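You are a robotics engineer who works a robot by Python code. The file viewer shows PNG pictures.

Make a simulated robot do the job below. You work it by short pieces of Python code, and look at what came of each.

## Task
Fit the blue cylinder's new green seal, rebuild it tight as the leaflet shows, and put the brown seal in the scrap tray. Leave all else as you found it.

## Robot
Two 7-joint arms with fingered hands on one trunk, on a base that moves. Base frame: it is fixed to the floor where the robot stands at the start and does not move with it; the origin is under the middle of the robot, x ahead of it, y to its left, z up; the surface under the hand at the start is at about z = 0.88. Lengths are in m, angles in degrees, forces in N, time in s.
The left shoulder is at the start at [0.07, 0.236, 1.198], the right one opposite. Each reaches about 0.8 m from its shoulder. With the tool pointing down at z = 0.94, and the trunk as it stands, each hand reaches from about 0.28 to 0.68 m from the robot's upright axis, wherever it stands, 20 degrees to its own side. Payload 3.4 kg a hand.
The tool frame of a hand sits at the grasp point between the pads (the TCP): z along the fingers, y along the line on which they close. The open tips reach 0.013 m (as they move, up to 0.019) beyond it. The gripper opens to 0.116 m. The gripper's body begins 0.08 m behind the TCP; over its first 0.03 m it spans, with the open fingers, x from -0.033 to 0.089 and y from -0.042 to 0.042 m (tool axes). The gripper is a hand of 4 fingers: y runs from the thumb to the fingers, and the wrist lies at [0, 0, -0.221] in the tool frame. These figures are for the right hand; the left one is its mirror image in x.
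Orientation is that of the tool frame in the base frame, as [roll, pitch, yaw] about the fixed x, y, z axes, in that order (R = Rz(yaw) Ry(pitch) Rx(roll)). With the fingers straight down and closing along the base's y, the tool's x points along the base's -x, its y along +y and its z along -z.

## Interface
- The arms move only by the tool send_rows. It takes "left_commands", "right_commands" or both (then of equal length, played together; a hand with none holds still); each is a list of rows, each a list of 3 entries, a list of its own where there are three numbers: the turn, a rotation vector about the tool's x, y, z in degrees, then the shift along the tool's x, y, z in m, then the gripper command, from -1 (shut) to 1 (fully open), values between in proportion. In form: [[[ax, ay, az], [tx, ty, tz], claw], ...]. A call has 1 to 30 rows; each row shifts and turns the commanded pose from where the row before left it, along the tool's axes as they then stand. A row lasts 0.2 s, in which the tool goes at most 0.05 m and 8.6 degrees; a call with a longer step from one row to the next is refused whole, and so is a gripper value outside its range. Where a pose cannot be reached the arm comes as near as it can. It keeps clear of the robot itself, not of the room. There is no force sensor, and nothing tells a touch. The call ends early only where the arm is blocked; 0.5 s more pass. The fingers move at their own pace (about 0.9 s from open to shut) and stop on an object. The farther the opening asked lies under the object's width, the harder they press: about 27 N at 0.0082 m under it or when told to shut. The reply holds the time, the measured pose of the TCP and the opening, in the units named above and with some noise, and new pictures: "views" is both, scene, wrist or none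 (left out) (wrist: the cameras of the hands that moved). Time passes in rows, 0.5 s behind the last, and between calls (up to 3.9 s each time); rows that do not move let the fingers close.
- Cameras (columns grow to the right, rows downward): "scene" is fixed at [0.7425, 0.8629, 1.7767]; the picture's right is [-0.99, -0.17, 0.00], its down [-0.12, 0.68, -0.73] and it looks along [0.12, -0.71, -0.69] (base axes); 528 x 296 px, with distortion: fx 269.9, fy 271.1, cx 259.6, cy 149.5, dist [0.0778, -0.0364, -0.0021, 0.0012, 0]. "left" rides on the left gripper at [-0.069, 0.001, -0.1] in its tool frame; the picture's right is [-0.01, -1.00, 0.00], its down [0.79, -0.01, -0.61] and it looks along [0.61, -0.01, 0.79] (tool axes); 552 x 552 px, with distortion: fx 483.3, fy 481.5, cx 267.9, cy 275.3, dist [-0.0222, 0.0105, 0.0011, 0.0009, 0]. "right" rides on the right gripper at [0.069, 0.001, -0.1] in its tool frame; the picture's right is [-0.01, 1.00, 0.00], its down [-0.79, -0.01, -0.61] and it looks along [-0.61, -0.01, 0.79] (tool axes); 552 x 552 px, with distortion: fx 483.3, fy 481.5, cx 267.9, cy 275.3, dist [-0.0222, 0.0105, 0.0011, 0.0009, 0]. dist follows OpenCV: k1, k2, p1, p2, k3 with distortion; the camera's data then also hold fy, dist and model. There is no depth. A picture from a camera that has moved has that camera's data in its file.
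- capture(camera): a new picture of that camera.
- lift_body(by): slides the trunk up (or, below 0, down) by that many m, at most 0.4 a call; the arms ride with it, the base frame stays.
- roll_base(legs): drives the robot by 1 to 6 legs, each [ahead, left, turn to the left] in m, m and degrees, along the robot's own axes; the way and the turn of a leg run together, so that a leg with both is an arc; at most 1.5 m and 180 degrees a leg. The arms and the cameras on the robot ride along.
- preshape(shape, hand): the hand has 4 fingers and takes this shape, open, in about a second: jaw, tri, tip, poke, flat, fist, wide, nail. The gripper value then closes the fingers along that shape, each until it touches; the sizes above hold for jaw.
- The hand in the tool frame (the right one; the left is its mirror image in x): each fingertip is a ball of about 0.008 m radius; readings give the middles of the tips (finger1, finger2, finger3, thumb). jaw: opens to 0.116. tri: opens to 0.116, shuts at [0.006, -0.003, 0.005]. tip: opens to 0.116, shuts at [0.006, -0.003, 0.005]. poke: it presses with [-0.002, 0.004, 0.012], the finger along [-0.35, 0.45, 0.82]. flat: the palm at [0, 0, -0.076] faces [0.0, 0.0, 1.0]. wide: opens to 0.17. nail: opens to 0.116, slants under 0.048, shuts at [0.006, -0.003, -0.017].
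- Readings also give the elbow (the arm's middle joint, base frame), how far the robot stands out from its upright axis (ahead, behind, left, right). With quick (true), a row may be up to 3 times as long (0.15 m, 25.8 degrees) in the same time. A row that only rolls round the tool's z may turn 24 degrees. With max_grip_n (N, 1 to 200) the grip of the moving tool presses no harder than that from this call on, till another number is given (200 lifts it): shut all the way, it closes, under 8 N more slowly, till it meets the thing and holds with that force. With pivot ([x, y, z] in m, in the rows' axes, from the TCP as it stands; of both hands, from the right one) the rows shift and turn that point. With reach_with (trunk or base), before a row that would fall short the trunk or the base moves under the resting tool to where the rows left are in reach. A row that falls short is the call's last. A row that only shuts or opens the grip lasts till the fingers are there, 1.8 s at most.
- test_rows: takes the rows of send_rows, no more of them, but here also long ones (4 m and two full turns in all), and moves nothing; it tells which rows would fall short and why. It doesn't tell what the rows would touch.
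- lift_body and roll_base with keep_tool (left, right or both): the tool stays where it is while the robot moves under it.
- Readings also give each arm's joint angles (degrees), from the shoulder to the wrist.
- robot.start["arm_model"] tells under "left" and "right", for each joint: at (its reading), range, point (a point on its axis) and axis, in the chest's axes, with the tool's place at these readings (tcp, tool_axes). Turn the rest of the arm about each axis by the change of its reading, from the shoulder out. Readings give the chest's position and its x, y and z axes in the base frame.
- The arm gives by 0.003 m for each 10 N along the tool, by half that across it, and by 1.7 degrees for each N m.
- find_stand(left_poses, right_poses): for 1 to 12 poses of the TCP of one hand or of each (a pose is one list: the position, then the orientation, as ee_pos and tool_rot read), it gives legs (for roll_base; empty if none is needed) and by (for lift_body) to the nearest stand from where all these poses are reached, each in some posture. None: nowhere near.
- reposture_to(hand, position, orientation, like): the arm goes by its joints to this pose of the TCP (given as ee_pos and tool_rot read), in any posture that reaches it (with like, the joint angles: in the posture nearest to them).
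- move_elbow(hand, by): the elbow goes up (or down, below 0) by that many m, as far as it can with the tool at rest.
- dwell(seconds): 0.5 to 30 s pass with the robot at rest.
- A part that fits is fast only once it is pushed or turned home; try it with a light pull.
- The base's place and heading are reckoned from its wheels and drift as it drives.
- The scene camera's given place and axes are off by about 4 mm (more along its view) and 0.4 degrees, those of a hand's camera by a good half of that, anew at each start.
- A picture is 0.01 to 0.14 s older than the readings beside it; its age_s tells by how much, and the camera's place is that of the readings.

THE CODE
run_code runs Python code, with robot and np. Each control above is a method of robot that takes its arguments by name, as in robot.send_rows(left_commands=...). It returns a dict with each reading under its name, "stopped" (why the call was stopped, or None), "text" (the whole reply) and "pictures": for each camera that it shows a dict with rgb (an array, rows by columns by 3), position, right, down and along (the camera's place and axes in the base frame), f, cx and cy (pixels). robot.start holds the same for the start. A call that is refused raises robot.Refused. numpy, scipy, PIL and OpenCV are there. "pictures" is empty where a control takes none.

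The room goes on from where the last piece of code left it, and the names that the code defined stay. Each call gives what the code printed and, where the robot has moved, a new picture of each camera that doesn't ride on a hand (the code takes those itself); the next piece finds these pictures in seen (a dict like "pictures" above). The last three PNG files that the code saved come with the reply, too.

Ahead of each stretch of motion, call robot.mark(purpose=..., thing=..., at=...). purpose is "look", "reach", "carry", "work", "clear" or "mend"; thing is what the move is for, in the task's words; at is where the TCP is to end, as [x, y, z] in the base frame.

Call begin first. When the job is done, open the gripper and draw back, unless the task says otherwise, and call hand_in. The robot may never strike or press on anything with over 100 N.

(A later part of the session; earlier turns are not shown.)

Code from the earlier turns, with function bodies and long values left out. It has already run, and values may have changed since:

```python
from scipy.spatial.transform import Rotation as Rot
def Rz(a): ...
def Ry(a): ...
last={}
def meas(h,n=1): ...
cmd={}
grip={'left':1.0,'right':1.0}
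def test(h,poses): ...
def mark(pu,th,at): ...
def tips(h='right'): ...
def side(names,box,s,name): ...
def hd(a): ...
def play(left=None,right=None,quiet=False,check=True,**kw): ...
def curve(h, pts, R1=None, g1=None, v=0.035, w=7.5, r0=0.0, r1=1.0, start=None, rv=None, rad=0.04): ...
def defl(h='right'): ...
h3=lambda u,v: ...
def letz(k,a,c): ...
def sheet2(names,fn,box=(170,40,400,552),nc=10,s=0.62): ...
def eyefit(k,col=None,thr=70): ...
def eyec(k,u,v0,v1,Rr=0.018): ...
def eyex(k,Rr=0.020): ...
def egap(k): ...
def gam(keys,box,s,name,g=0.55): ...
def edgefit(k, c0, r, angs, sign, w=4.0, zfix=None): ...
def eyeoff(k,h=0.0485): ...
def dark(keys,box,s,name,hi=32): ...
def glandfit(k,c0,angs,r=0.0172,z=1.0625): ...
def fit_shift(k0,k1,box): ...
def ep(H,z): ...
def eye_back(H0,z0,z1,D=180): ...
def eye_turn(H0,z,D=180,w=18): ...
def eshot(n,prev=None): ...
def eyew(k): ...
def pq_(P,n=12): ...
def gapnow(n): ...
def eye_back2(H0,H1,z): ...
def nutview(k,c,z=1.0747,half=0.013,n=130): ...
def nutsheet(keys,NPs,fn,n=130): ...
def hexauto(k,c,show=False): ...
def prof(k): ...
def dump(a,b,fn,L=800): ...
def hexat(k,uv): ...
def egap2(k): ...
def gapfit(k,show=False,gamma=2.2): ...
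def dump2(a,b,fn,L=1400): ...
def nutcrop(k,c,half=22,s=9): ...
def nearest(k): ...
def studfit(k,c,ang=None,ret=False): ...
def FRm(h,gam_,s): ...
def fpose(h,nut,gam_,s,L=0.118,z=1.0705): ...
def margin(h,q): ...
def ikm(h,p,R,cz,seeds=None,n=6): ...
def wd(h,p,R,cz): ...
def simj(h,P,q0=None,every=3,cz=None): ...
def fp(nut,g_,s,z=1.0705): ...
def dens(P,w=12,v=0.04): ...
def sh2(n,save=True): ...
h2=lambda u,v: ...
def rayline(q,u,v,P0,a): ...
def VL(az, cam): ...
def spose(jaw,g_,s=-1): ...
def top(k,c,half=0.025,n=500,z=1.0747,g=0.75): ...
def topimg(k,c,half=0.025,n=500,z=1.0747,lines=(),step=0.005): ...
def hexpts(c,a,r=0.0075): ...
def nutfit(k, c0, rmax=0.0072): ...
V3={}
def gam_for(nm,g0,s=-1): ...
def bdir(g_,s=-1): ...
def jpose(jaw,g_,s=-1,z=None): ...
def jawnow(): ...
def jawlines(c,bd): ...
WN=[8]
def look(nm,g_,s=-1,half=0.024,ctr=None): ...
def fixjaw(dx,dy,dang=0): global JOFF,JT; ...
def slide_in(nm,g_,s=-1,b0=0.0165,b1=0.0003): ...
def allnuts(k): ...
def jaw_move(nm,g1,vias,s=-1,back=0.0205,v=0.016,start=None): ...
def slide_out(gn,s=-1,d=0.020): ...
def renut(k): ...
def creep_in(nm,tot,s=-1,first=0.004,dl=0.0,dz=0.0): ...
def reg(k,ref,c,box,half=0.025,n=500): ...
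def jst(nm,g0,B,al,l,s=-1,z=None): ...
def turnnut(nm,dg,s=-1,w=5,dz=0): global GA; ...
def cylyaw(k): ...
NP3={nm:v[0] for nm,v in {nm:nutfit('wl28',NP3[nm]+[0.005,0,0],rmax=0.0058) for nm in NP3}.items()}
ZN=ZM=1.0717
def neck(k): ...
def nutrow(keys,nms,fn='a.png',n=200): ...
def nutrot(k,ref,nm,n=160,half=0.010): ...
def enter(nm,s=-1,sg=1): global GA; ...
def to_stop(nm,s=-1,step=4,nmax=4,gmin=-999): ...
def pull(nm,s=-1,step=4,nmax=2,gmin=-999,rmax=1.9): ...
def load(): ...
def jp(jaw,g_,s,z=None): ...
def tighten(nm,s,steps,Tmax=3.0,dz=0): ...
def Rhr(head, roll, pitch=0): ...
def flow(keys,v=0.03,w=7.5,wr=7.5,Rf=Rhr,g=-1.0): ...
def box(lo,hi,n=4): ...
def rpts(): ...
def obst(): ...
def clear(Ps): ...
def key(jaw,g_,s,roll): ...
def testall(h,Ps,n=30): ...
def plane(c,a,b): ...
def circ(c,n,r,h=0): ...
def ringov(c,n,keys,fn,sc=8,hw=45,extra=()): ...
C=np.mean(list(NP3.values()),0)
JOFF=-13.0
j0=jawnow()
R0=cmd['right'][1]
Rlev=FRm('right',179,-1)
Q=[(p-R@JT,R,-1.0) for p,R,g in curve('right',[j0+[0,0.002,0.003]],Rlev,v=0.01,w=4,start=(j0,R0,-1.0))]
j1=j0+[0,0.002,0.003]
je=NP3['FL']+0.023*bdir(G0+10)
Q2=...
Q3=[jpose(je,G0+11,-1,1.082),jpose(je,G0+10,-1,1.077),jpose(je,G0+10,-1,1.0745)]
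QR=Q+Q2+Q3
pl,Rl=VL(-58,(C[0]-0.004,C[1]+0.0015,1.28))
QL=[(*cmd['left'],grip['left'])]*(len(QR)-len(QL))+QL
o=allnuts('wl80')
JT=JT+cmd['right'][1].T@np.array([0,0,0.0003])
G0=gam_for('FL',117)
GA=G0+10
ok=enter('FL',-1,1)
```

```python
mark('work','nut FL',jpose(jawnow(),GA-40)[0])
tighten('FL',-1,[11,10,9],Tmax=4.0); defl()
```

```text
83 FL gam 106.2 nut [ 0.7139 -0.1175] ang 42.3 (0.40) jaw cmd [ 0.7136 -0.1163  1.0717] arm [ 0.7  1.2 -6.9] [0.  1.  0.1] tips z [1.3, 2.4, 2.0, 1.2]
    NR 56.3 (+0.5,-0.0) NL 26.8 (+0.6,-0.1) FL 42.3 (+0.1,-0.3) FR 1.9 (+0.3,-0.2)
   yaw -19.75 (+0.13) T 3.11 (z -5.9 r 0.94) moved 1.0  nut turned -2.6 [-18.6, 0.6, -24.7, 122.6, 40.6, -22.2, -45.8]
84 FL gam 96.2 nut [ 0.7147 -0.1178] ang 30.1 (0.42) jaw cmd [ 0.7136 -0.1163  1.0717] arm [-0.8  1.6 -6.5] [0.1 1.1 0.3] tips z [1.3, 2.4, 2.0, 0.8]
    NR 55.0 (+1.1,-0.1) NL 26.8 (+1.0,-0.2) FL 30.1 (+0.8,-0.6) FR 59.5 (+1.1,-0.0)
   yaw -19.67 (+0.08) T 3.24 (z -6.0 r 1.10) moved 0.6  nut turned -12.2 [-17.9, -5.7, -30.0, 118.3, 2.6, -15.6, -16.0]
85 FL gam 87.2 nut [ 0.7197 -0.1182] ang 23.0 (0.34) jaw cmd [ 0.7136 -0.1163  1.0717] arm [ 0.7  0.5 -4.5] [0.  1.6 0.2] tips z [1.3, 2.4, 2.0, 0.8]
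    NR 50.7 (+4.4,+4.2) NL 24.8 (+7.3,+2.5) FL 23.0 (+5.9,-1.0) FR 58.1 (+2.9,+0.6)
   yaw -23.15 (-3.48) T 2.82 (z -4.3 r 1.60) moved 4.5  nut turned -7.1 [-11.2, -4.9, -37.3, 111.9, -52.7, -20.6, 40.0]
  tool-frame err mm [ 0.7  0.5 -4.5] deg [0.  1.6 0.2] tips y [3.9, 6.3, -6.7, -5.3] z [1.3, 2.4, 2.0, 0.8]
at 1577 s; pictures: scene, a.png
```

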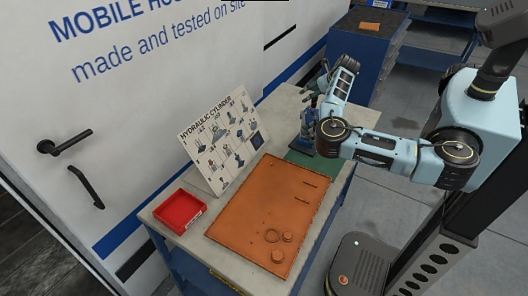

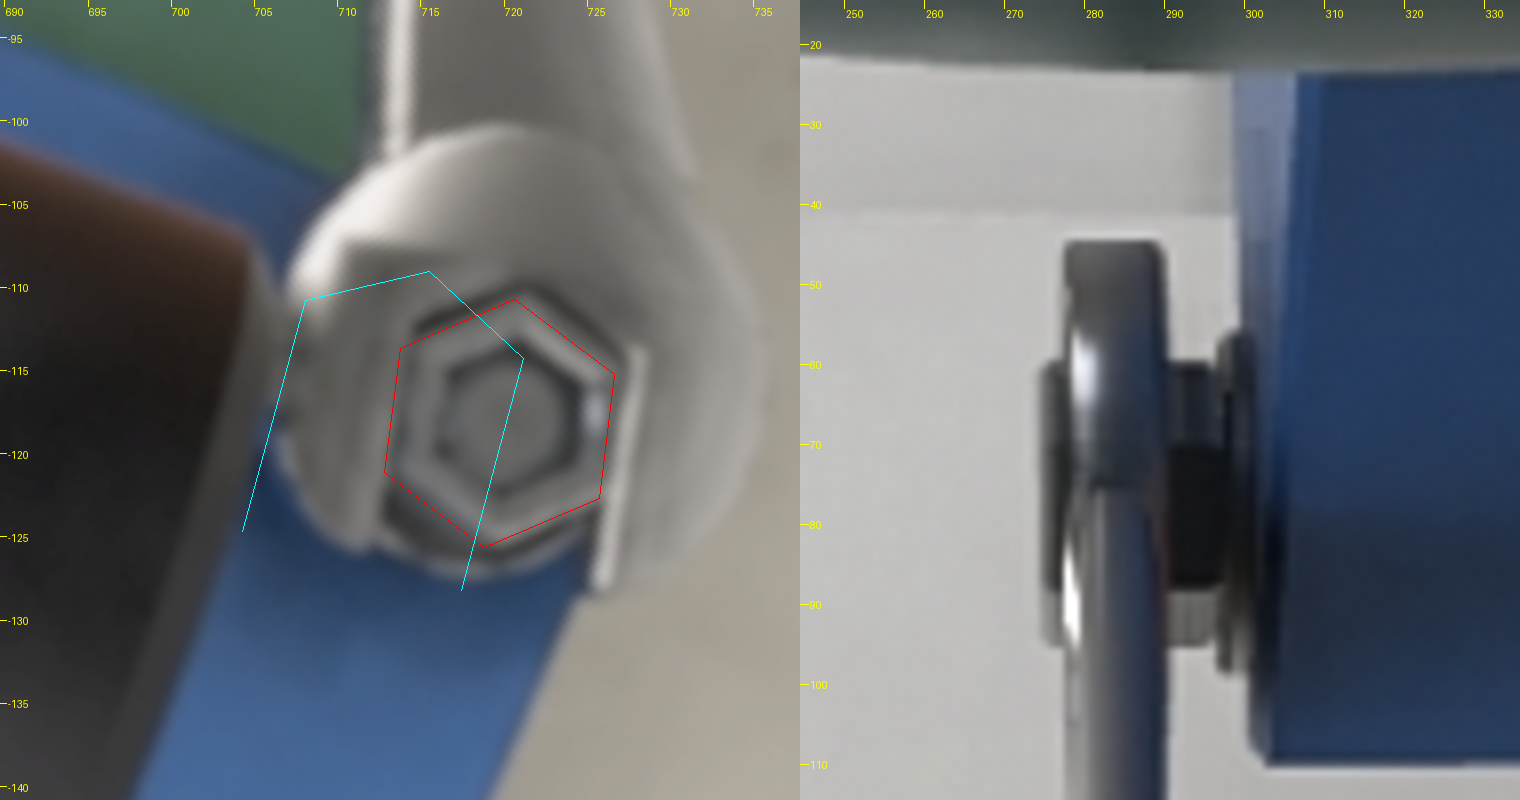

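```python
o=allnuts('wl85')
for n in NP3: NP3[n]=o[n][0]
o=allnuts('wl85')
for n in NP3: NP3[n]=o[n][0]+np.array([-0.0007,0,0])
V3.update(FL=22.8); jo=jawnow(); R=cmd['right'][1]
ring=np.array([0.0182,0,0.0015]); JT=ring+Rot.from_euler('y',2.2,degrees=True).as_matrix()@(JT-ring); JOFF+=2.2; print(JT,JOFF,jawnow())
gn=82.8-JOFF; j=np.r_[(NP3['FL']+0.0012*hd(83))[:2],ZM]; j0=jawnow()
mark('clear','nut FL',jpose(j+0.02*bdir(gn),gn)[0])
play(right=[jpose(0.5*(j0+j),0.5*(GA+gn)),jpose(j,gn)],quiet=True); GA=gn
look('FL',GA,half=0.017,ctr=NP3['FL']); print(np.round(load(),2))
```

```text
NR 50.7 (+4.4,+4.2) NL 24.8 (+7.3,+2.5) FL 23.0 (+5.9,-1.0) FR 58.1 (+2.9,+0.6)
    NR 51.1 (+0.1,+0.1) NL 23.6 (+0.5,+0.3) FL 23.3 (+0.5,+0.2) FR 57.4 (+0.3,+0.2)
[-0.12981888 -0.0002      0.01422948] -10.0 [ 0.71929819 -0.1162075   1.0717    ]
86 FL gam 92.8 nut [ 0.7198 -0.1183] ang 27.5 (0.34) jaw cmd [ 0.7197 -0.1168  1.0717] arm [0.1 0.  1.5] [ 0.1  0.2 -0.1] tips z [1.3, 2.4, 2.0, 0.8]
[-0.13  0.6   0.22]
at 1578 s; pictures: scene, a.png
```

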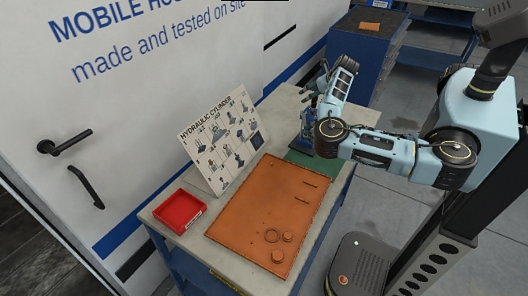

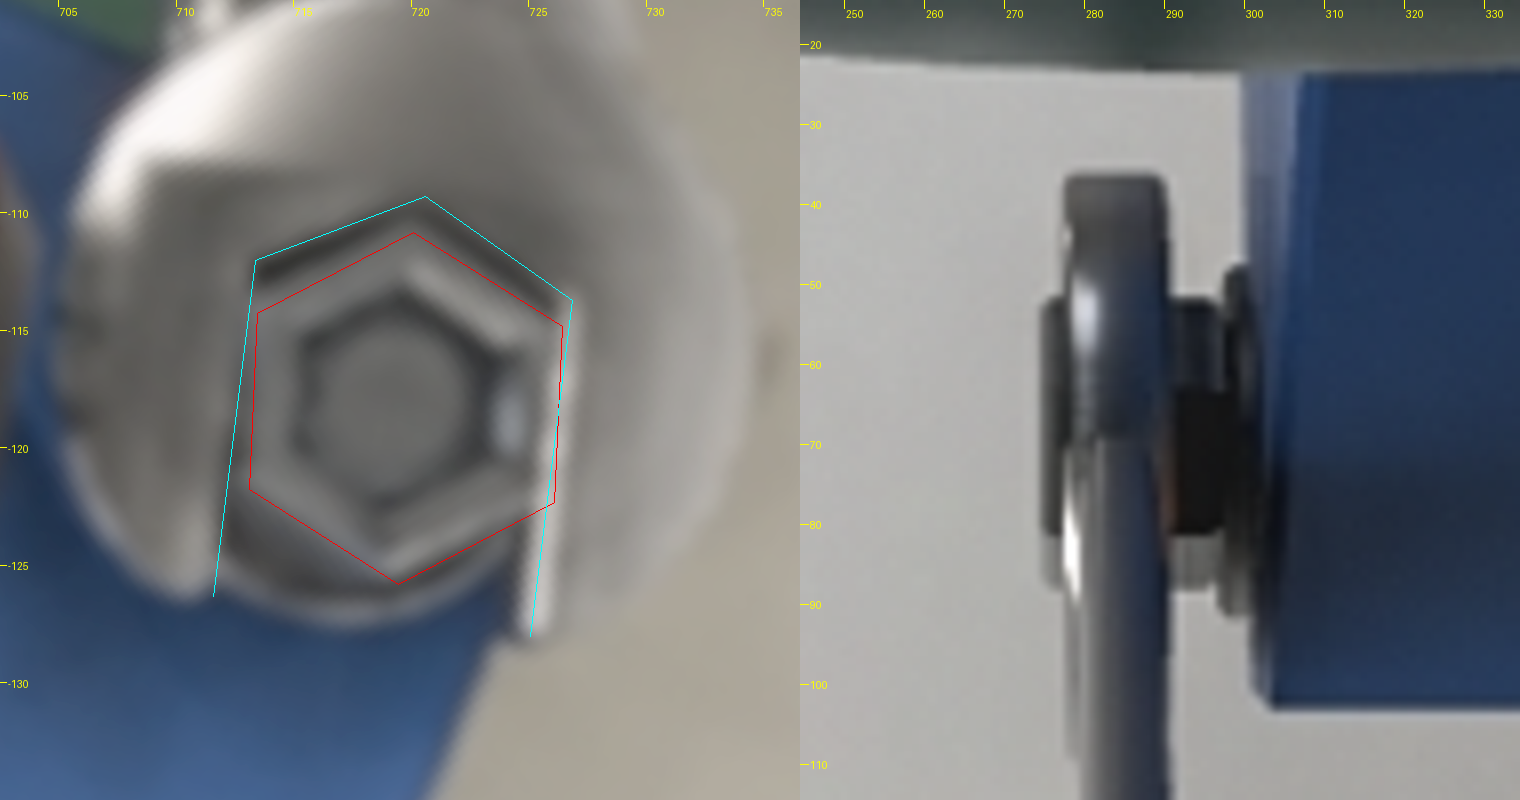

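```python
def slide_off(s=-1,dang=0,d=0.021,zend=None):
    j=jawnow(); b=Rz(dang)@bdir(GA,s); R=cmd['right'][1]; p=cmd['right'][0]
    play(right=[(p+0.002*b,R,-1.0),(p+0.0055*b,R,-1.0)],quiet=True)
    e=R.T@(meas('right')[0]-cmd['right'][0])*1000; print('after 5.5 mm',e.round(1))
    if e[0]<-2.2: return False
    play(right=[(p+0.012*b,R,-1.0),(p+0.018*b+[0,0,0.001],R,-1.0),(p+d*b+[0,0,0.003],R,-1.0)],quiet=True)
    e=R.T@(meas('right')[0]-cmd['right'][0])*1000; print('out',e.round(1)); return np.linalg.norm(e)<3.5
ok=slide_off(-1,1.3); print(ok)
look('FL',GA); o=allnuts('wl%d'%(WN[0]-1)); print(cylyaw('wl%d'%(WN[0]-1)))
```

```text
after 5.5 mm [-0.1 -0.3  1.5]
out [-0.8  1.5 -0.9]
True
87 FL gam 92.8 nut [ 0.7201 -0.1183] ang 24.3 (0.39) jaw cmd [ 0.7218 -0.0959  1.0747] arm [-0.8  1.5 -0.9] [ 0.1 -0.2 -0.1] tips z [1.3, 0.1, 2.0, 1.7]
    NR 51.9 (+0.6,-0.7) NL 20.9 (+0.3,-0.4) FL 24.3 (+0.6,-0.4) FR 56.2 (+0.4,-0.4)
-23.096992288202514
at 1580 s; pictures: scene, a.png
```

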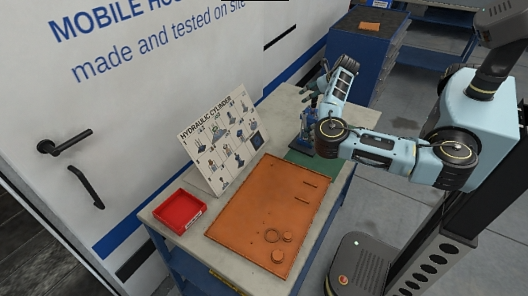

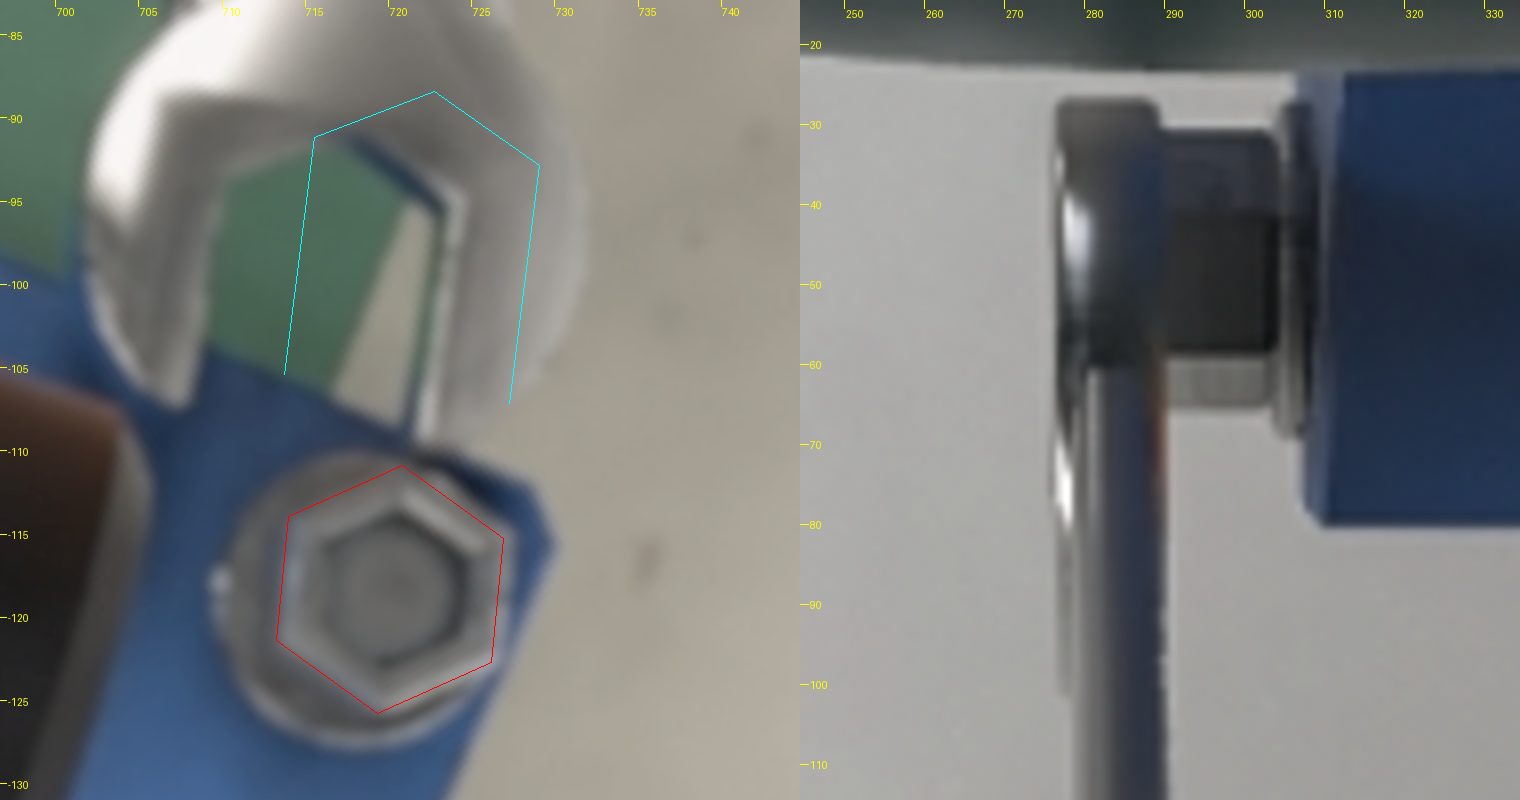

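```python
fixjaw(-5.3,-2.0,-0.8); print(JT,JOFF); tips('right')
for n in NP3: NP3[n]=o[n][0]
V3.update(FL=24,FR=57.0,NR=51.7,NL=22)
side(['wr79','wr82','wr87'],(220,200,360,440),3,'a.png')
def obst():
    c=np.mean([NP3[n] for n in NP3],0); Rc=Rz(-23.1)
    cy=np.vstack([box([-0.04,-0.04,0.9],[0.04,0.04,1.0765],14),box([-0.06,-0.075,0.88],[0.06,0.075,0.893],8),box([-0.056,-0.01,1.04],[-0.04,0.01,1.06],3),box([-0.056,-0.01,0.895],[-0.04,0.01,0.92],3),box([-0.01,-0.023,1.08],[0.01,0.023,1.16],8)])@Rc.T+c
    p,R=cmd['left']; lh=np.vstack([box([-0.033,0.05,-0.08],[0.033,0.08,0.015],6),box([-0.033,-0.08,-0.08],[0.033,-0.05,0.015],6),box([-0.089,-0.045,-0.25],[0.04,0.045,-0.08],8)])@R.T+p
    return cy,lh
G0=gam_for('FR',287,1); print(G0,cmd['right'][0])
je=NP3['FR']+0.024*bdir(G0+10,1); j2=NP3['FR']+0.045*bdir(G0+5,1)
keys=[[*cmd['right'][0],GA-90,0],key((0.712,-0.072,1.086),94,-1,0),key((0.655,-0.052,1.088),98,-1,4),[0.575,0.035,1.08,14,35],[0.555,-0.06,1.07,22,75],[0.545,-0.18,1.07,22,100],[0.56,-0.29,1.075,18,150],[0.63,-0.345,1.078,18,178],key((j2[0],j2[1],1.078),G0+6,1,180),key((je[0],je[1],ZM+0.003),G0+10,1,180)]
Q=flow(keys,v=0.033,w=8.2); print(len(Q)); print([c[:2] for c in clear(Q)],min(c[2] for c in clear(Q))); simj('right',Q,every=4)
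testall('right',Q); testall('right',Q+[jpose(NP3['FR'],g_,1) for g_ in (285,270,260,250,240,230,220)])
```

```text
[-0.13155759 -0.0002      0.00883811] -10.8
[[0.0185, 0.0025, 0.0013], [-0.0185, 0.0055, 0.0001], [-0.0187, -0.0067, 0.002], [0.018, -0.0057, 0.0017]]
286.2 [0.70125716 0.03309727 1.0749    ]
33
[(2, 48), (18, 41), (18, 54), (15, 73), (21, 96), (27, 114), (32, 114), (38, 115), (43, 113), (47, 105), (50, 94), (47, 86), (41, 69), (43, 49), (49, 31), (61, 40), (64, 48), (70, 53), (77, 55), (83, 63), (85, 70), (85, 75), (84, 81), (82, 87), (76, 91), (67, 79), (57, 64), (44, 66), (31, 75), (18, 85), (15, 99), (3, 95), (3, 91)] 0.924
0 [0.7   0.042 1.079] [-10, -2, -41, 113, -48, -22, 38] elbow [ 0.19 -0.06  1.02] wrist [0.48 0.03 1.08] 0.0 0.0
4 [0.606 0.071 1.087] [-23, 10, -47, 129, -51, -21, 50] elbow [ 0.11 -0.09  1.03] wrist [0.39 0.03 1.09] 0.0 0.0
8 [0.57  0.022 1.078] [-30, 24, -36, 137, -29, -11, 70] elbow [ 0.07 -0.15  1.05] wrist [ 0.36 -0.04  1.08] 0.0 0.0
12 [ 0.556 -0.054  1.07 ] [-32, 44, -19, 137, -1, 1, 97] elbow [ 0.06 -0.24  1.1 ] wrist [ 0.35 -0.14  1.07] 0.0 0.0
16 [ 0.545 -0.179  1.07 ] [-45, 64, 5, 128, 21, 21, 125] elbow [ 0.06 -0.3   1.19] wrist [ 0.34 -0.26  1.07] 0.0 0.0
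20 [ 0.551 -0.254  1.073] [-54, 75, 15, 119, 35, 31, 154] elbow [ 0.08 -0.33  1.23] wrist [ 0.34 -0.33  1.07] 0.0 0.0
24 [ 0.578 -0.317  1.076] [-52, 123, -10, 106, 84, 69, 170] elbow [ 0.25 -0.36  1.36] wrist [ 0.37 -0.39  1.08] 0.0 0.0
28 [ 0.69  -0.344  1.078] [-64, 122, 18, 102, 101, 47, 170] elbow [ 0.27 -0.36  1.33] wrist [ 0.46 -0.35  1.1 ] 21.7 13.2
32 [ 0.762 -0.313  1.074] [-64, 136, 19, 98, 112, 44, 170] elbow [ 0.32 -0.34  1.35] wrist [ 0.52 -0.33  1.12] 39.0 19.6
right hand would fall short: row 22, 23, 24, 25, 26, 27, 28, 29, 30 (row 22: joint 1, 7 at its end (1 is at the shoulder); short by 0.004 m and 2.0 degrees; another posture of the arm reaches the last pose; with reach_with the robot looks for a place from which the rows are in reach)
right fingertips at the last pose, as now bent (base frame): [[0.771, -0.328, 1.072], [0.754, -0.295, 1.069], [0.755, -0.294, 1.082], [0.771, -0.327, 1.08]]
right hand would fall short: row 18, 19, 20, 21, 22, 23, 24, 25, 26, 29, 30 (row 18: joint 1, 7 at its end (1 is at the shoulder); short by 0.004 m and 2.0 degrees; another posture of the arm reaches the last pose; with reach_with the robot looks for a place from which the rows are in reach)
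right fingertips at the last pose, as now bent (base frame): [[0.577, -0.262, 1.069], [0.605, -0.237, 1.066], [0.606, -0.238, 1.079], [0.577, -0.262, 1.077]]
at 1580 s; pictures: scene, a.png
```

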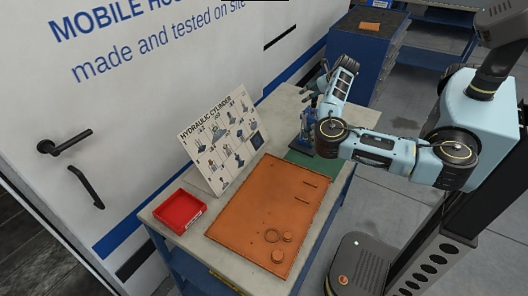

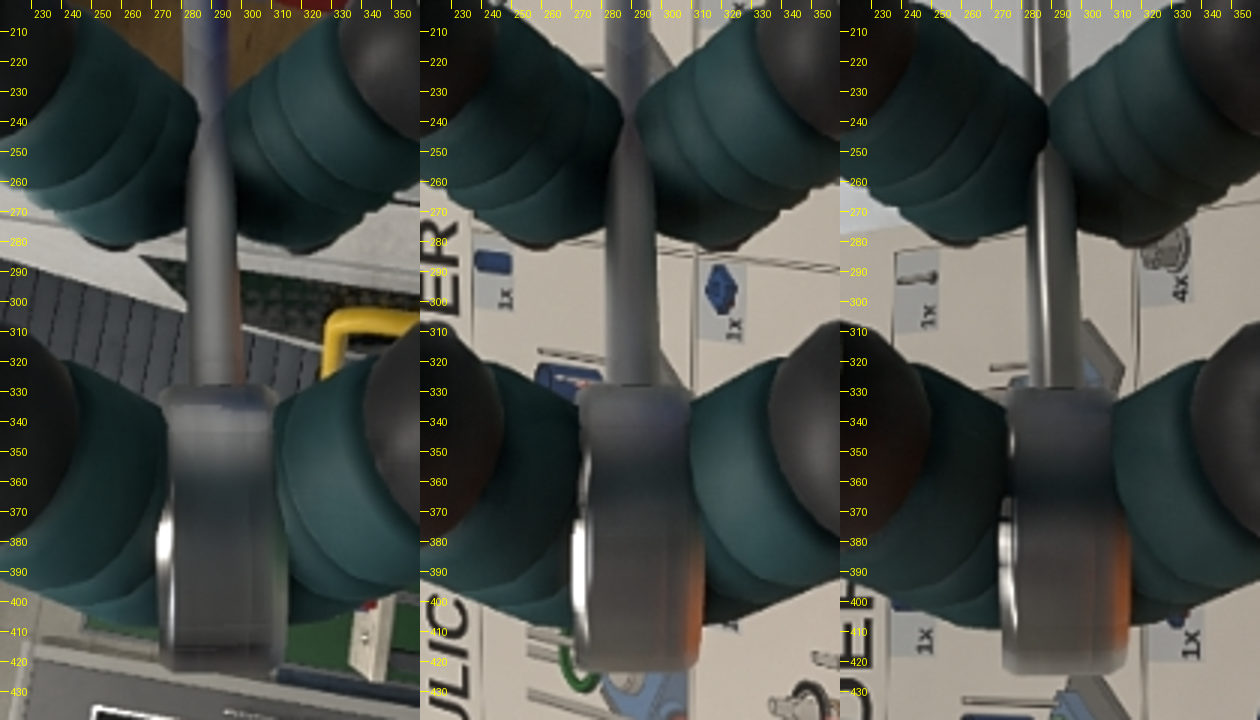

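```python
keys=[[*cmd['right'][0],GA-90,0],key((0.712,-0.074,1.087),104,-1,0),key((0.675,-0.052,1.092),121,-1,2),[0.562,0.045,1.095,34,30],[0.553,-0.05,1.085,33,78],[0.548,-0.17,1.08,28,102],[0.56,-0.28,1.08,21,148],[0.63,-0.345,1.078,18,178],key((j2[0],j2[1],1.078),G0+6,1,180),key((je[0],je[1],ZM+0.003),G0+10,1,180)]
Q=flow(keys,v=0.033,w=8.2); print(len(Q)); print([c[:2] for c in clear(Q)],min(c[2] for c in clear(Q))); simj('right',Q,every=4)
testall('right',Q); testall('right',Q+[jpose(NP3['FR'],g_,1) for g_ in (285,270,260,250,240,230,220)])
```

```text
34
[(3, 49), (12, 42), (19, 40), (21, 48), (18, 64), (17, 85), (23, 105), (31, 111), (38, 112), (45, 112), (51, 106), (58, 93), (58, 80), (44, 70), (37, 53), (42, 34), (46, 21), (63, 36), (75, 45), (83, 50), (87, 56), (88, 63), (88, 70), (88, 76), (84, 83), (76, 88), (67, 77), (57, 64), (44, 66), (31, 75), (18, 85), (15, 99), (3, 95), (3, 91)] 0.935
0 [0.696 0.038 1.078] [-9, 2, -41, 115, -43, -22, 37] elbow [ 0.19 -0.08  1.01] wrist [0.48 0.02 1.08] 0.0 0.0
4 [0.592 0.056 1.093] [-4, 38, -47, 134, -8, -13, 33] elbow [ 0.16 -0.24  1.06] wrist [ 0.4  -0.06  1.09] 0.0 0.0
8 [0.56  0.041 1.095] [-12, 44, -41, 139, 8, -8, 50] elbow [ 0.12 -0.25  1.08] wrist [ 0.38 -0.08  1.09] 0.0 0.0
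12 [ 0.555 -0.019  1.088] [-16, 56, -31, 138, 29, 2, 71] elbow [ 0.11 -0.29  1.12] wrist [ 0.37 -0.14  1.09] 0.0 0.0
16 [ 0.549 -0.132  1.081] [-24, 82, -21, 131, 50, 27, 96] elbow [ 0.12 -0.35  1.23] wrist [ 0.36 -0.24  1.08] 0.0 0.0
20 [ 0.551 -0.229  1.08 ] [-26, 98, -22, 121, 60, 45, 129] elbow [ 0.14 -0.36  1.3 ] wrist [ 0.35 -0.32  1.08] 0.0 0.0
24 [ 0.567 -0.297  1.08 ] [-46, 114, -11, 110, 75, 61, 162] elbow [ 0.21 -0.37  1.34] wrist [ 0.36 -0.37  1.08] 0.0 0.0
28 [ 0.658 -0.345  1.078] [-64, 116, 17, 104, 95, 49, 170] elbow [ 0.24 -0.37  1.32] wrist [ 0.43 -0.36  1.09] 17.6 11.9
32 [ 0.762 -0.322  1.076] [-64, 135, 19, 97, 112, 44, 170] elbow [ 0.32 -0.34  1.35] wrist [ 0.52 -0.33  1.12] 38.6 19.2
33 [ 0.762 -0.313  1.074] [-64, 136, 19, 98, 112, 44, 170] elbow [ 0.32 -0.34  1.35] wrist [ 0.52 -0.33  1.12] 39.0 19.6
right hand would fall short: row 24, 25, 26, 27, 28, 29, 30 (row 24: joint 7 at its end (1 is at the shoulder); short by 0.021 m and 7.0 degrees; another posture of the arm reaches the last pose; with reach_with the robot looks for a place from which the rows are in reach)
right fingertips at the last pose, as now bent (base frame): [[0.771, -0.329, 1.072], [0.754, -0.295, 1.069], [0.755, -0.295, 1.082], [0.771, -0.328, 1.08]]
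right hand would fall short: row 20, 21, 22, 23, 24, 25, 26, 27, 29, 30 (row 20: joint 7 at its end (1 is at the shoulder); short by 0.019 m and 7.0 degrees; another posture of the arm reaches the last pose; with reach_with the robot looks for a place from which the rows are in reach)
right fingertips at the last pose, as now bent (base frame): [[0.577, -0.263, 1.069], [0.605, -0.238, 1.066], [0.606, -0.239, 1.079], [0.577, -0.262, 1.077]]
at 1580 s; pictures: scene
```

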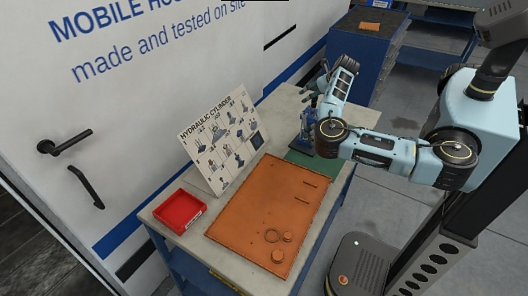

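```python
def Rhr(head,roll,pitch=0):
    return Rz(head)@Ry(pitch)@FRm('right',90,-1)@Rot.from_euler('z',roll,degrees=True).as_matrix()
print(Rhr(0,0,15)[:,2])
def obst():
    c=np.mean([NP3[n] for n in NP3],0); Rc=Rz(CYAW)
    cy=np.vstack([box([-0.04,-0.04,0.9],[0.04,0.04,1.0765],14),box([-0.06,-0.075,0.88],[0.06,0.075,0.893],8),box([-0.056,-0.01,1.04],[-0.04,0.01,1.06],3),box([-0.056,-0.01,0.895],[-0.04,0.01,0.92],3),box([-0.01,-0.023,1.08],[0.01,0.023,1.16],8)])@Rc.T+c
    p,R=cmd['left']; lh=np.vstack([box([-0.033,0.05,-0.08],[0.033,0.08,0.015],6),box([-0.033,-0.08,-0.08],[0.033,-0.05,0.015],6),box([-0.089,-0.045,-0.27],[0.05,0.045,-0.08],8)])@R.T+p
    w=p-0.221*R[:,2]; e=np.array(last['left_elbow']); fa=np.vstack([w+(e-w)*t+box([-0.05]*3,[0.05]*3,3) for t in np.linspace(0,1,10)])
    return cy,np.vstack([lh,fa])
CYAW=-23.1
A=[[*cmd['right'][0],GA-90,0,0],key((0.712,-0.074,1.087),100,-1,0)+[3],key((0.665,-0.052,1.09),108,-1,3)+[10],[0.575,0.035,1.075,25,32,14],[0.558,-0.05,1.07,27,78,14],[0.552,-0.17,1.07,24,102,12],[0.565,-0.28,1.075,19,148,8],[0.63,-0.345,1.078,18,178,3],key((j2[0],j2[1],1.078),G0+6,1,180)+[0],key((je[0],je[1],ZM+0.003),G0+10,1,180)+[0]]
B=[[*cmd['right'][0],GA-90,0,0],[0.665,0.085,1.07,3,-15,0],[0.61,0.075,1.055,5,-80,0],[0.58,-0.01,1.06,8,-150,0],[0.565,-0.16,1.07,12,-178,0],[0.575,-0.29,1.075,14,-180,0],[0.64,-0.345,1.078,18,-180,0],key((j2[0],j2[1],1.078),G0+6,1,-180)+[0],key((je[0],je[1],ZM+0.003),G0+10,1,-180)+[0]]
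QQ={}
for nm,keys in (('A',A),('B',B)):
    Q=flow(keys,v=0.033,w=8.2); QQ[nm]=Q; print(nm,len(Q)); print([c[:2] for c in clear(Q)],min(c[2] for c in clear(Q))); simj('right',Q,every=4)
    testall('right',Q); testall('right',Q+[jpose(NP3['FR'],g_,1) for g_ in (285,270,260,250,240,230,220)])
```

```text
[ 0.96592583  0.         -0.25881905]
A 33
[(3, 48), (16, 40), (19, 48), (16, 65), (15, 86), (15, 104), (19, 106), (23, 109), (31, 107), (39, 100), (48, 90), (50, 82), (42, 78), (37, 64), (39, 43), (44, 29), (59, 38), (69, 44), (75, 46), (78, 51), (79, 59), (80, 67), (79, 72), (76, 80), (72, 86), (65, 79), (58, 65), (44, 66), (31, 74), (18, 85), (15, 99), (3, 95), (3, 91)] 0.924
0 [0.696 0.04  1.079] [-9, 1, -41, 115, -43, -22, 36] elbow [ 0.19 -0.07  1.02] wrist [0.48 0.02 1.08] 0.0 0.0
4 [0.598 0.065 1.087] [-17, 22, -44, 133, -22, -17, 34] elbow [ 0.13 -0.16  1.03] wrist [ 0.39 -0.01  1.09] 0.0 0.0
8 [0.57  0.022 1.073] [-22, 35, -35, 136, 0, -7, 54] elbow [ 0.1  -0.21  1.06] wrist [ 0.37 -0.07  1.07] 0.0 0.0
12 [ 0.559 -0.037  1.07 ] [-25, 49, -26, 136, 23, 2, 77] elbow [ 0.09 -0.26  1.11] wrist [ 0.36 -0.14  1.07] 0.0 0.0
16 [ 0.552 -0.158  1.07 ] [-37, 74, -7, 129, 43, 24, 104] elbow [ 0.09 -0.33  1.21] wrist [ 0.35 -0.25  1.07] 0.0 0.0
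20 [ 0.557 -0.243  1.073] [-39, 100, -12, 119, 68, 47, 130] elbow [ 0.16 -0.37  1.3 ] wrist [ 0.35 -0.32  1.07] 0.0 0.0
24 [ 0.582 -0.313  1.077] [-54, 126, -10, 106, 87, 71, 169] elbow [ 0.26 -0.36  1.36] wrist [ 0.37 -0.38  1.08] 0.0 0.0
28 [ 0.689 -0.344  1.078] [-64, 122, 18, 102, 101, 47, 170] elbow [ 0.26 -0.36  1.33] wrist [ 0.46 -0.35  1.1 ] 21.5 13.2
32 [ 0.762 -0.313  1.074] [-64, 136, 19, 98, 112, 44, 170] elbow [ 0.32 -0.34  1.35] wrist [ 0.52 -0.33  1.12] 39.0 19.6
right hand would fall short: row 24, 25, 26, 27, 28, 29, 30 (row 24: joint 7 at its end (1 is at the shoulder); short by 0.017 m and 5.0 degrees; another posture of the arm reaches the last pose; with reach_with the robot looks for a place from which the rows are in reach)
right fingertips at the last pose, as now bent (base frame): [[0.772, -0.329, 1.072], [0.754, -0.295, 1.069], [0.755, -0.295, 1.082], [0.771, -0.328, 1.08]]
right hand would fall short: row 20, 21, 22, 23, 24, 25, 26, 29, 30 (row 20: joint 7 at its end (1 is at the shoulder); short by 0.043 m and 12.0 degrees; another posture of the arm reaches the last pose; with reach_with the robot looks for a place from which the rows are in reach)
right fingertips at the last pose, as now bent (base frame): [[0.577, -0.263, 1.069], [0.605, -0.238, 1.066], [0.606, -0.239, 1.079], [0.578, -0.262, 1.077]]
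B 37
[(3, 48), (16, 42), (40, 52), (55, 50), (68, 50), (81, 41), (95, 38), (105, 45), (104, 52), (105, 61), (107, 60), (110, 56), (106, 52), (98, 55), (91, 57), (83, 61), (76, 70), (70, 82), (64, 96), (59, 97), (50, 76), (42, 54), (41, 33), (46, 17), (53, 22), (59, 28), (68, 40), (65, 60), (62, 60), (56, 55), (54, 58), (45, 63), (33, 72), (19, 83), (15, 99), (3, 95), (3, 91)] 0.956
0 [0.696 0.041 1.074] [-11, -2, -41, 113, -50, -21, 38] elbow [ 0.19 -0.06  1.02] wrist [0.47 0.03 1.07] 0.0 0.0
4 [0.647 0.084 1.066] [-18, 1, -49, 116, -72, -24, 26] elbow [ 0.15 -0.05  1.02] wrist [0.43 0.07 1.07] 0.0 0.0
8 [0.621 0.079 1.057] [-17, 10, -53, 120, -75, -29, 3] elbow [ 0.14 -0.1   1.02] wrist [0.4  0.06 1.06] 0.0 0.0
12 [0.603 0.068 1.055] [-13, 18, -57, 123, -75, -34, -25] elbow [ 0.14 -0.14  1.03] wrist [0.38 0.05 1.06] 0.0 0.0
16 [0.59  0.033 1.057] [-10, 30, -58, 129, -71, -36, -51] elbow [ 0.14 -0.19  1.04] wrist [0.37 0.01 1.06] 0.0 0.0
20 [ 0.575 -0.039  1.062] [-8, 50, -52, 136, -71, -35, -67] elbow [ 0.13 -0.28  1.1 ] wrist [ 0.36 -0.07  1.06] 0.0 0.0
24 [ 0.565 -0.168  1.07 ] [-10, 81, -40, 133, -91, -35, -36] elbow [ 0.12 -0.35  1.23] wrist [ 0.35 -0.21  1.07] 0.0 0.0
28 [ 0.578 -0.298  1.075] [-6, 91, -36, 113, -118, -39, 7] elbow [ 0.13 -0.36  1.27] wrist [ 0.36 -0.35  1.08] 0.0 0.0
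32 [ 0.689 -0.344  1.078] [36, 67, -58, 83, -162, -33, 50] elbow [ 0.2  -0.35  1.19] wrist [ 0.48 -0.42  1.08] 0.0 0.0
36 [ 0.762 -0.313  1.074] [59, 52, -81, 64, -162, -41, 54] elbow [ 0.29 -0.34  1.19] wrist [ 0.56 -0.41  1.07] 0.0 0.0
every row is in reach
right fingertips at the last pose, as now bent (base frame): [[0.771, -0.329, 1.072], [0.754, -0.295, 1.069], [0.755, -0.295, 1.082], [0.771, -0.328, 1.08]]
every row is in reach
right fingertips at the last pose, as now bent (base frame): [[0.577, -0.263, 1.069], [0.605, -0.238, 1.066], [0.606, -0.239, 1.079], [0.577, -0.263, 1.077]]
at 1580 s; pictures: scene
```

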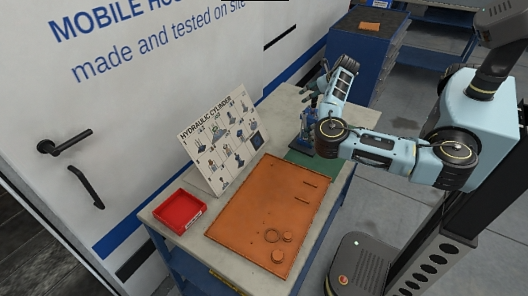

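```python
B=[[*cmd['right'][0],GA-90,0,0],[0.665,0.085,1.068,3,-15,0],[0.61,0.075,1.052,5,-80,0],[0.58,-0.01,1.05,8,-150,3],[0.562,-0.16,1.048,12,-178,9],[0.575,-0.29,1.06,14,-180,12],[0.64,-0.345,1.075,18,-180,8],key((j2[0],j2[1],1.078),G0+6,1,-180)+[1],key((je[0],je[1],ZM+0.003),G0+10,1,-180)+[0]]
Q=flow(B,v=0.036,w=8.4,Rf=Rhr); print(len(Q)); print([c[:2] for c in clear(Q)],min(c[2] for c in clear(Q))); simj('right',Q,every=4)
testall('right',Q); testall('right',Q+[jpose(NP3['FR'],g_,1) for g_ in (300,305)]); testall('right',Q+[jpose(NP3['FR'],g_,1) for g_ in (285,270,255,240,225,212)])
```

```text
35
[(3, 48), (18, 43), (41, 53), (56, 51), (71, 52), (85, 42), (100, 41), (105, 48), (105, 57), (106, 67), (108, 60), (110, 56), (102, 56), (94, 61), (86, 64), (78, 73), (72, 85), (65, 99), (56, 108), (48, 90), (41, 68), (41, 48), (45, 35), (52, 35), (57, 36), (67, 49), (66, 71), (59, 72), (55, 64), (50, 64), (36, 71), (22, 82), (14, 98), (4, 96), (3, 91)] 0.951
0 [0.696 0.042 1.074] [-11, -2, -41, 113, -51, -21, 37] elbow [ 0.19 -0.06  1.02] wrist [0.47 0.03 1.07] 0.0 0.0
4 [0.645 0.084 1.062] [-19, 1, -49, 116, -73, -24, 26] elbow [ 0.15 -0.06  1.02] wrist [0.42 0.07 1.06] 0.0 0.0
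8 [0.619 0.079 1.054] [-17, 10, -53, 120, -76, -28, 1] elbow [ 0.14 -0.1   1.02] wrist [0.4  0.06 1.05] 0.0 0.0
12 [0.601 0.065 1.051] [-15, 19, -56, 124, -75, -33, -28] elbow [ 0.14 -0.14  1.03] wrist [0.38 0.04 1.05] 0.0 0.0
16 [0.588 0.025 1.051] [-10, 32, -56, 130, -68, -36, -58] elbow [ 0.14 -0.2   1.04] wrist [ 0.37 -0.    1.06] 0.0 0.0
20 [ 0.571 -0.064  1.049] [-8, 57, -49, 138, -62, -34, -74] elbow [ 0.13 -0.3   1.12] wrist [ 0.35 -0.1   1.07] 0.0 0.0
24 [ 0.564 -0.207  1.05 ] [-11, 91, -35, 131, -84, -29, -32] elbow [ 0.13 -0.36  1.27] wrist [ 0.35 -0.25  1.09] 0.0 0.0
28 [ 0.611 -0.334  1.071] [3, 85, -33, 104, -151, -24, 42] elbow [ 0.14 -0.36  1.25] wrist [ 0.4  -0.4   1.11] 0.0 0.0
32 [ 0.751 -0.339  1.078] [57, 57, -78, 69, -162, -34, 55] elbow [ 0.27 -0.35  1.2 ] wrist [ 0.54 -0.42  1.09] 0.0 0.0
34 [ 0.762 -0.313  1.074] [59, 52, -81, 64, -162, -41, 54] elbow [ 0.29 -0.34  1.19] wrist [ 0.56 -0.41  1.07] 0.0 0.0
every row is in reach
right fingertips at the last pose, as now bent (base frame): [[0.771, -0.329, 1.072], [0.754, -0.295, 1.069], [0.755, -0.295, 1.082], [0.771, -0.328, 1.08]]
every row is in reach
right fingertips at the last pose, as now bent (base frame): [[0.777, -0.299, 1.069], [0.755, -0.268, 1.066], [0.756, -0.268, 1.079], [0.777, -0.298, 1.077]]
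every row is in reach
right fingertips at the last pose, as now bent (base frame): [[0.566, -0.245, 1.069], [0.597, -0.224, 1.066], [0.598, -0.225, 1.079], [0.566, -0.245, 1.077]]
at 1580 s; pictures: scene
```

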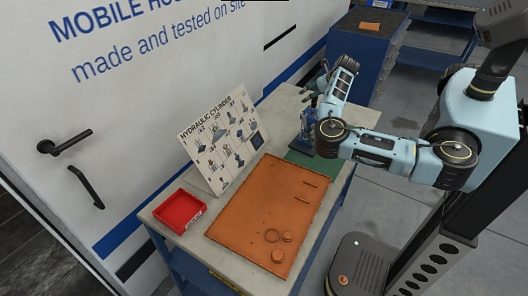

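```python
mark('carry','spanner to nut FR',Q[-1][0]); play(right=Q); GA=G0+10
look('FR',GA,1); o=allnuts('wl%d'%(WN[0]-1)); defl()
```

```text
right pos [ 0.7609 -0.3128  1.0744] err mm [-0.7  0.  -0.1] deg [ 0.  -0.1 -0.3] w 0.0071 q [59.5, 53.5, -82.2, 66.9, -159.3, -39.0, 52.4] t 1589.2
88 FR gam 296.2 nut [ 0.6963 -0.1709] ang 56.2 (0.30) jaw cmd [ 0.7114 -0.1909  1.0747] arm [-0.3  0.1 -0.6] [ 0.1  0.3 -0. ] tips z [1.3, 0.1, 0.9, 1.7]
    NR 50.2 (-0.7,+0.8) NL 22.0 (-0.8,+0.7) FL 25.2 (-0.5,+0.9) FR 56.2 (-0.7,+0.8)
  tool-frame err mm [-0.3  0.1 -0.6] deg [ 0.1  0.3 -0. ] tips y [2.5, 5.5, -7.0, -5.7] z [1.3, 0.1, 0.9, 1.7]
at 1589 s; pictures: scene, a.png
```

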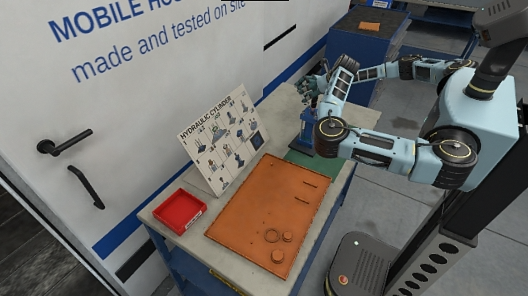

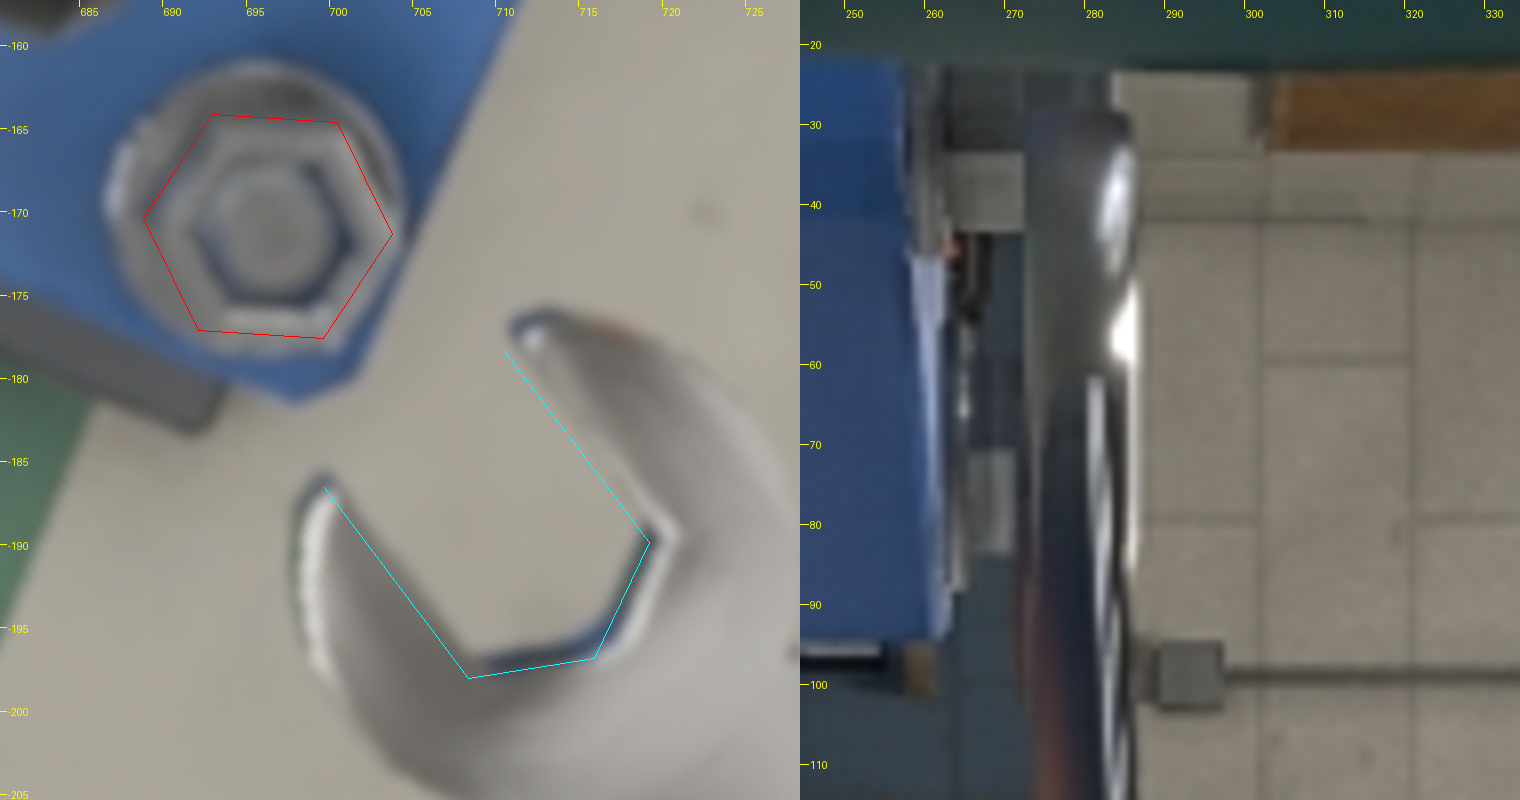

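```python
for n in NP3: NP3[n]=o[n][0]
V3['FR']=56.6
fixjaw(0.8,0.45,0.6); JT=JT+cmd['right'][1].T@np.array([0,0,-0.0007])
G0=gam_for('FR',287,1); print(G0,JT,JOFF)
mark('reach','nut FR',jst('FR',G0,0.9,-1,0,1)[0])
play(right=[jst('FR',G0,20.5,10,-0.4,1,z=1.073),jst('FR',G0,17,10,-0.4,1),jst('FR',G0,14.3,10,-0.4,1)],quiet=True); GA=G0+10
look('FR',GA,1,half=0.017,ctr=NP3['FR']+0.006*hd(300))
```

```text
286.4 [-0.13160815  0.0005      0.00975459] -10.200000000000001
89 FR gam 296.4 nut [ 0.6964 -0.1708] ang 57.7 (0.31) jaw cmd [ 0.7052 -0.1821  1.0717] arm [-0.6 -0.7 -1.2] [-0.1  0.1  0.1] tips z [1.3, 0.1, 2.6, 1.7]
at 1590 s; pictures: scene, a.png
```

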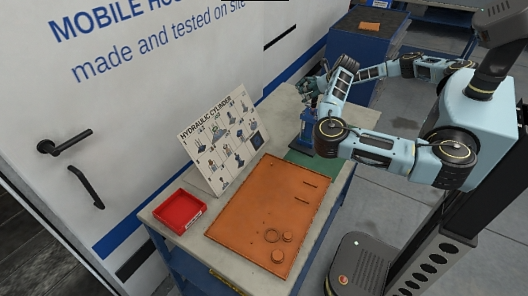

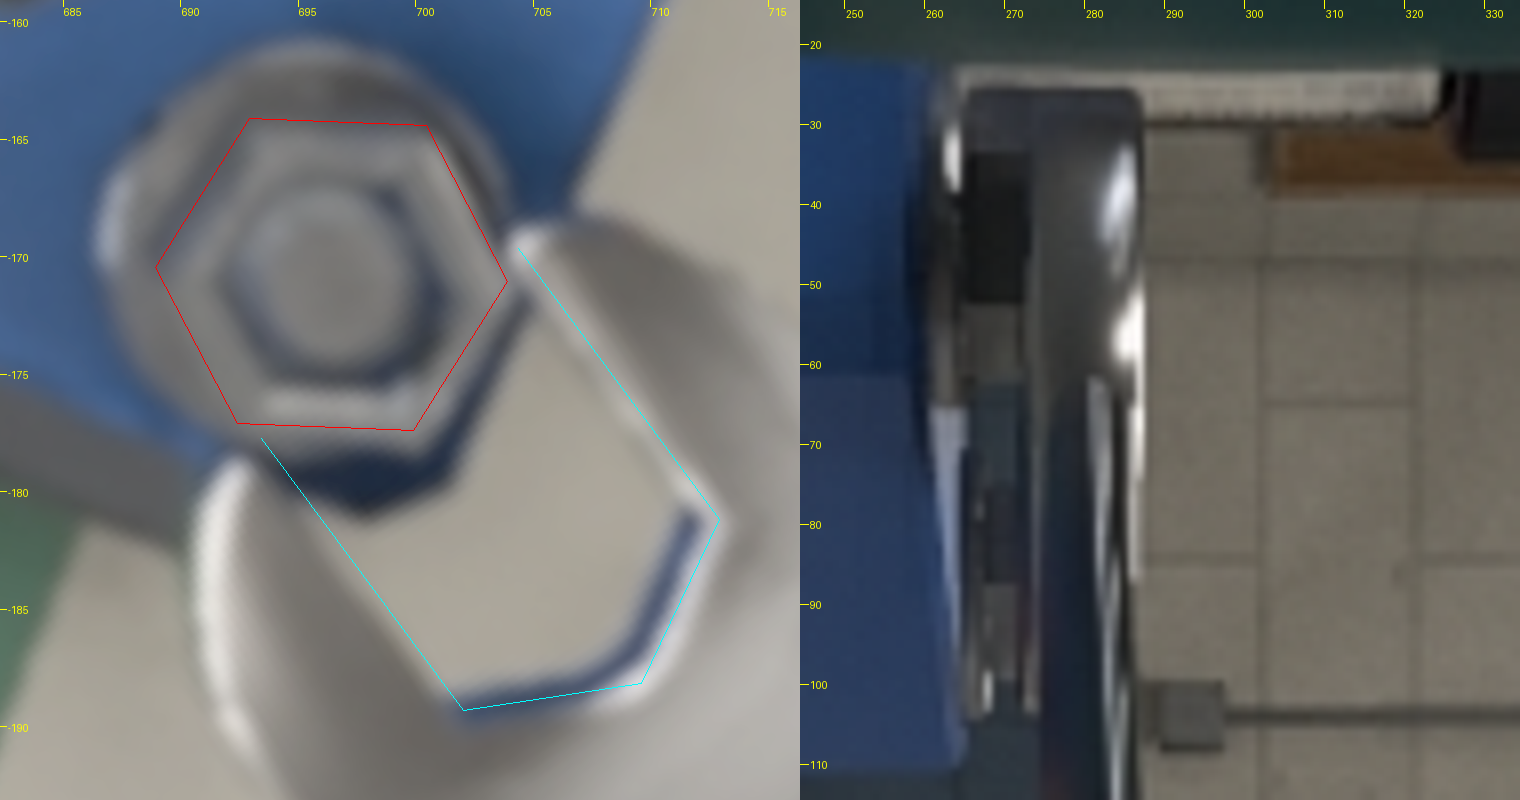

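```python
JT=JT+cmd['right'][1].T@np.array([0,0,0.0016]); NP3['FR']=NP3['FR']+np.array([0.0002,-0.0003,0])
ok=enter('FR',1,1); print(ok)
```

```text
mid [-0.1  0.1 -1. ]
90 FR gam 285.4 nut [ 0.6965 -0.171 ] ang 55.7 (0.27) jaw cmd [ 0.6969 -0.172   1.0717] arm [ 0.9  0.4 -0.4] [0.  0.1 0. ] tips z [1.3, 0.1, 2.6, 1.6]
True
at 1593 s; pictures: scene, a.png
```

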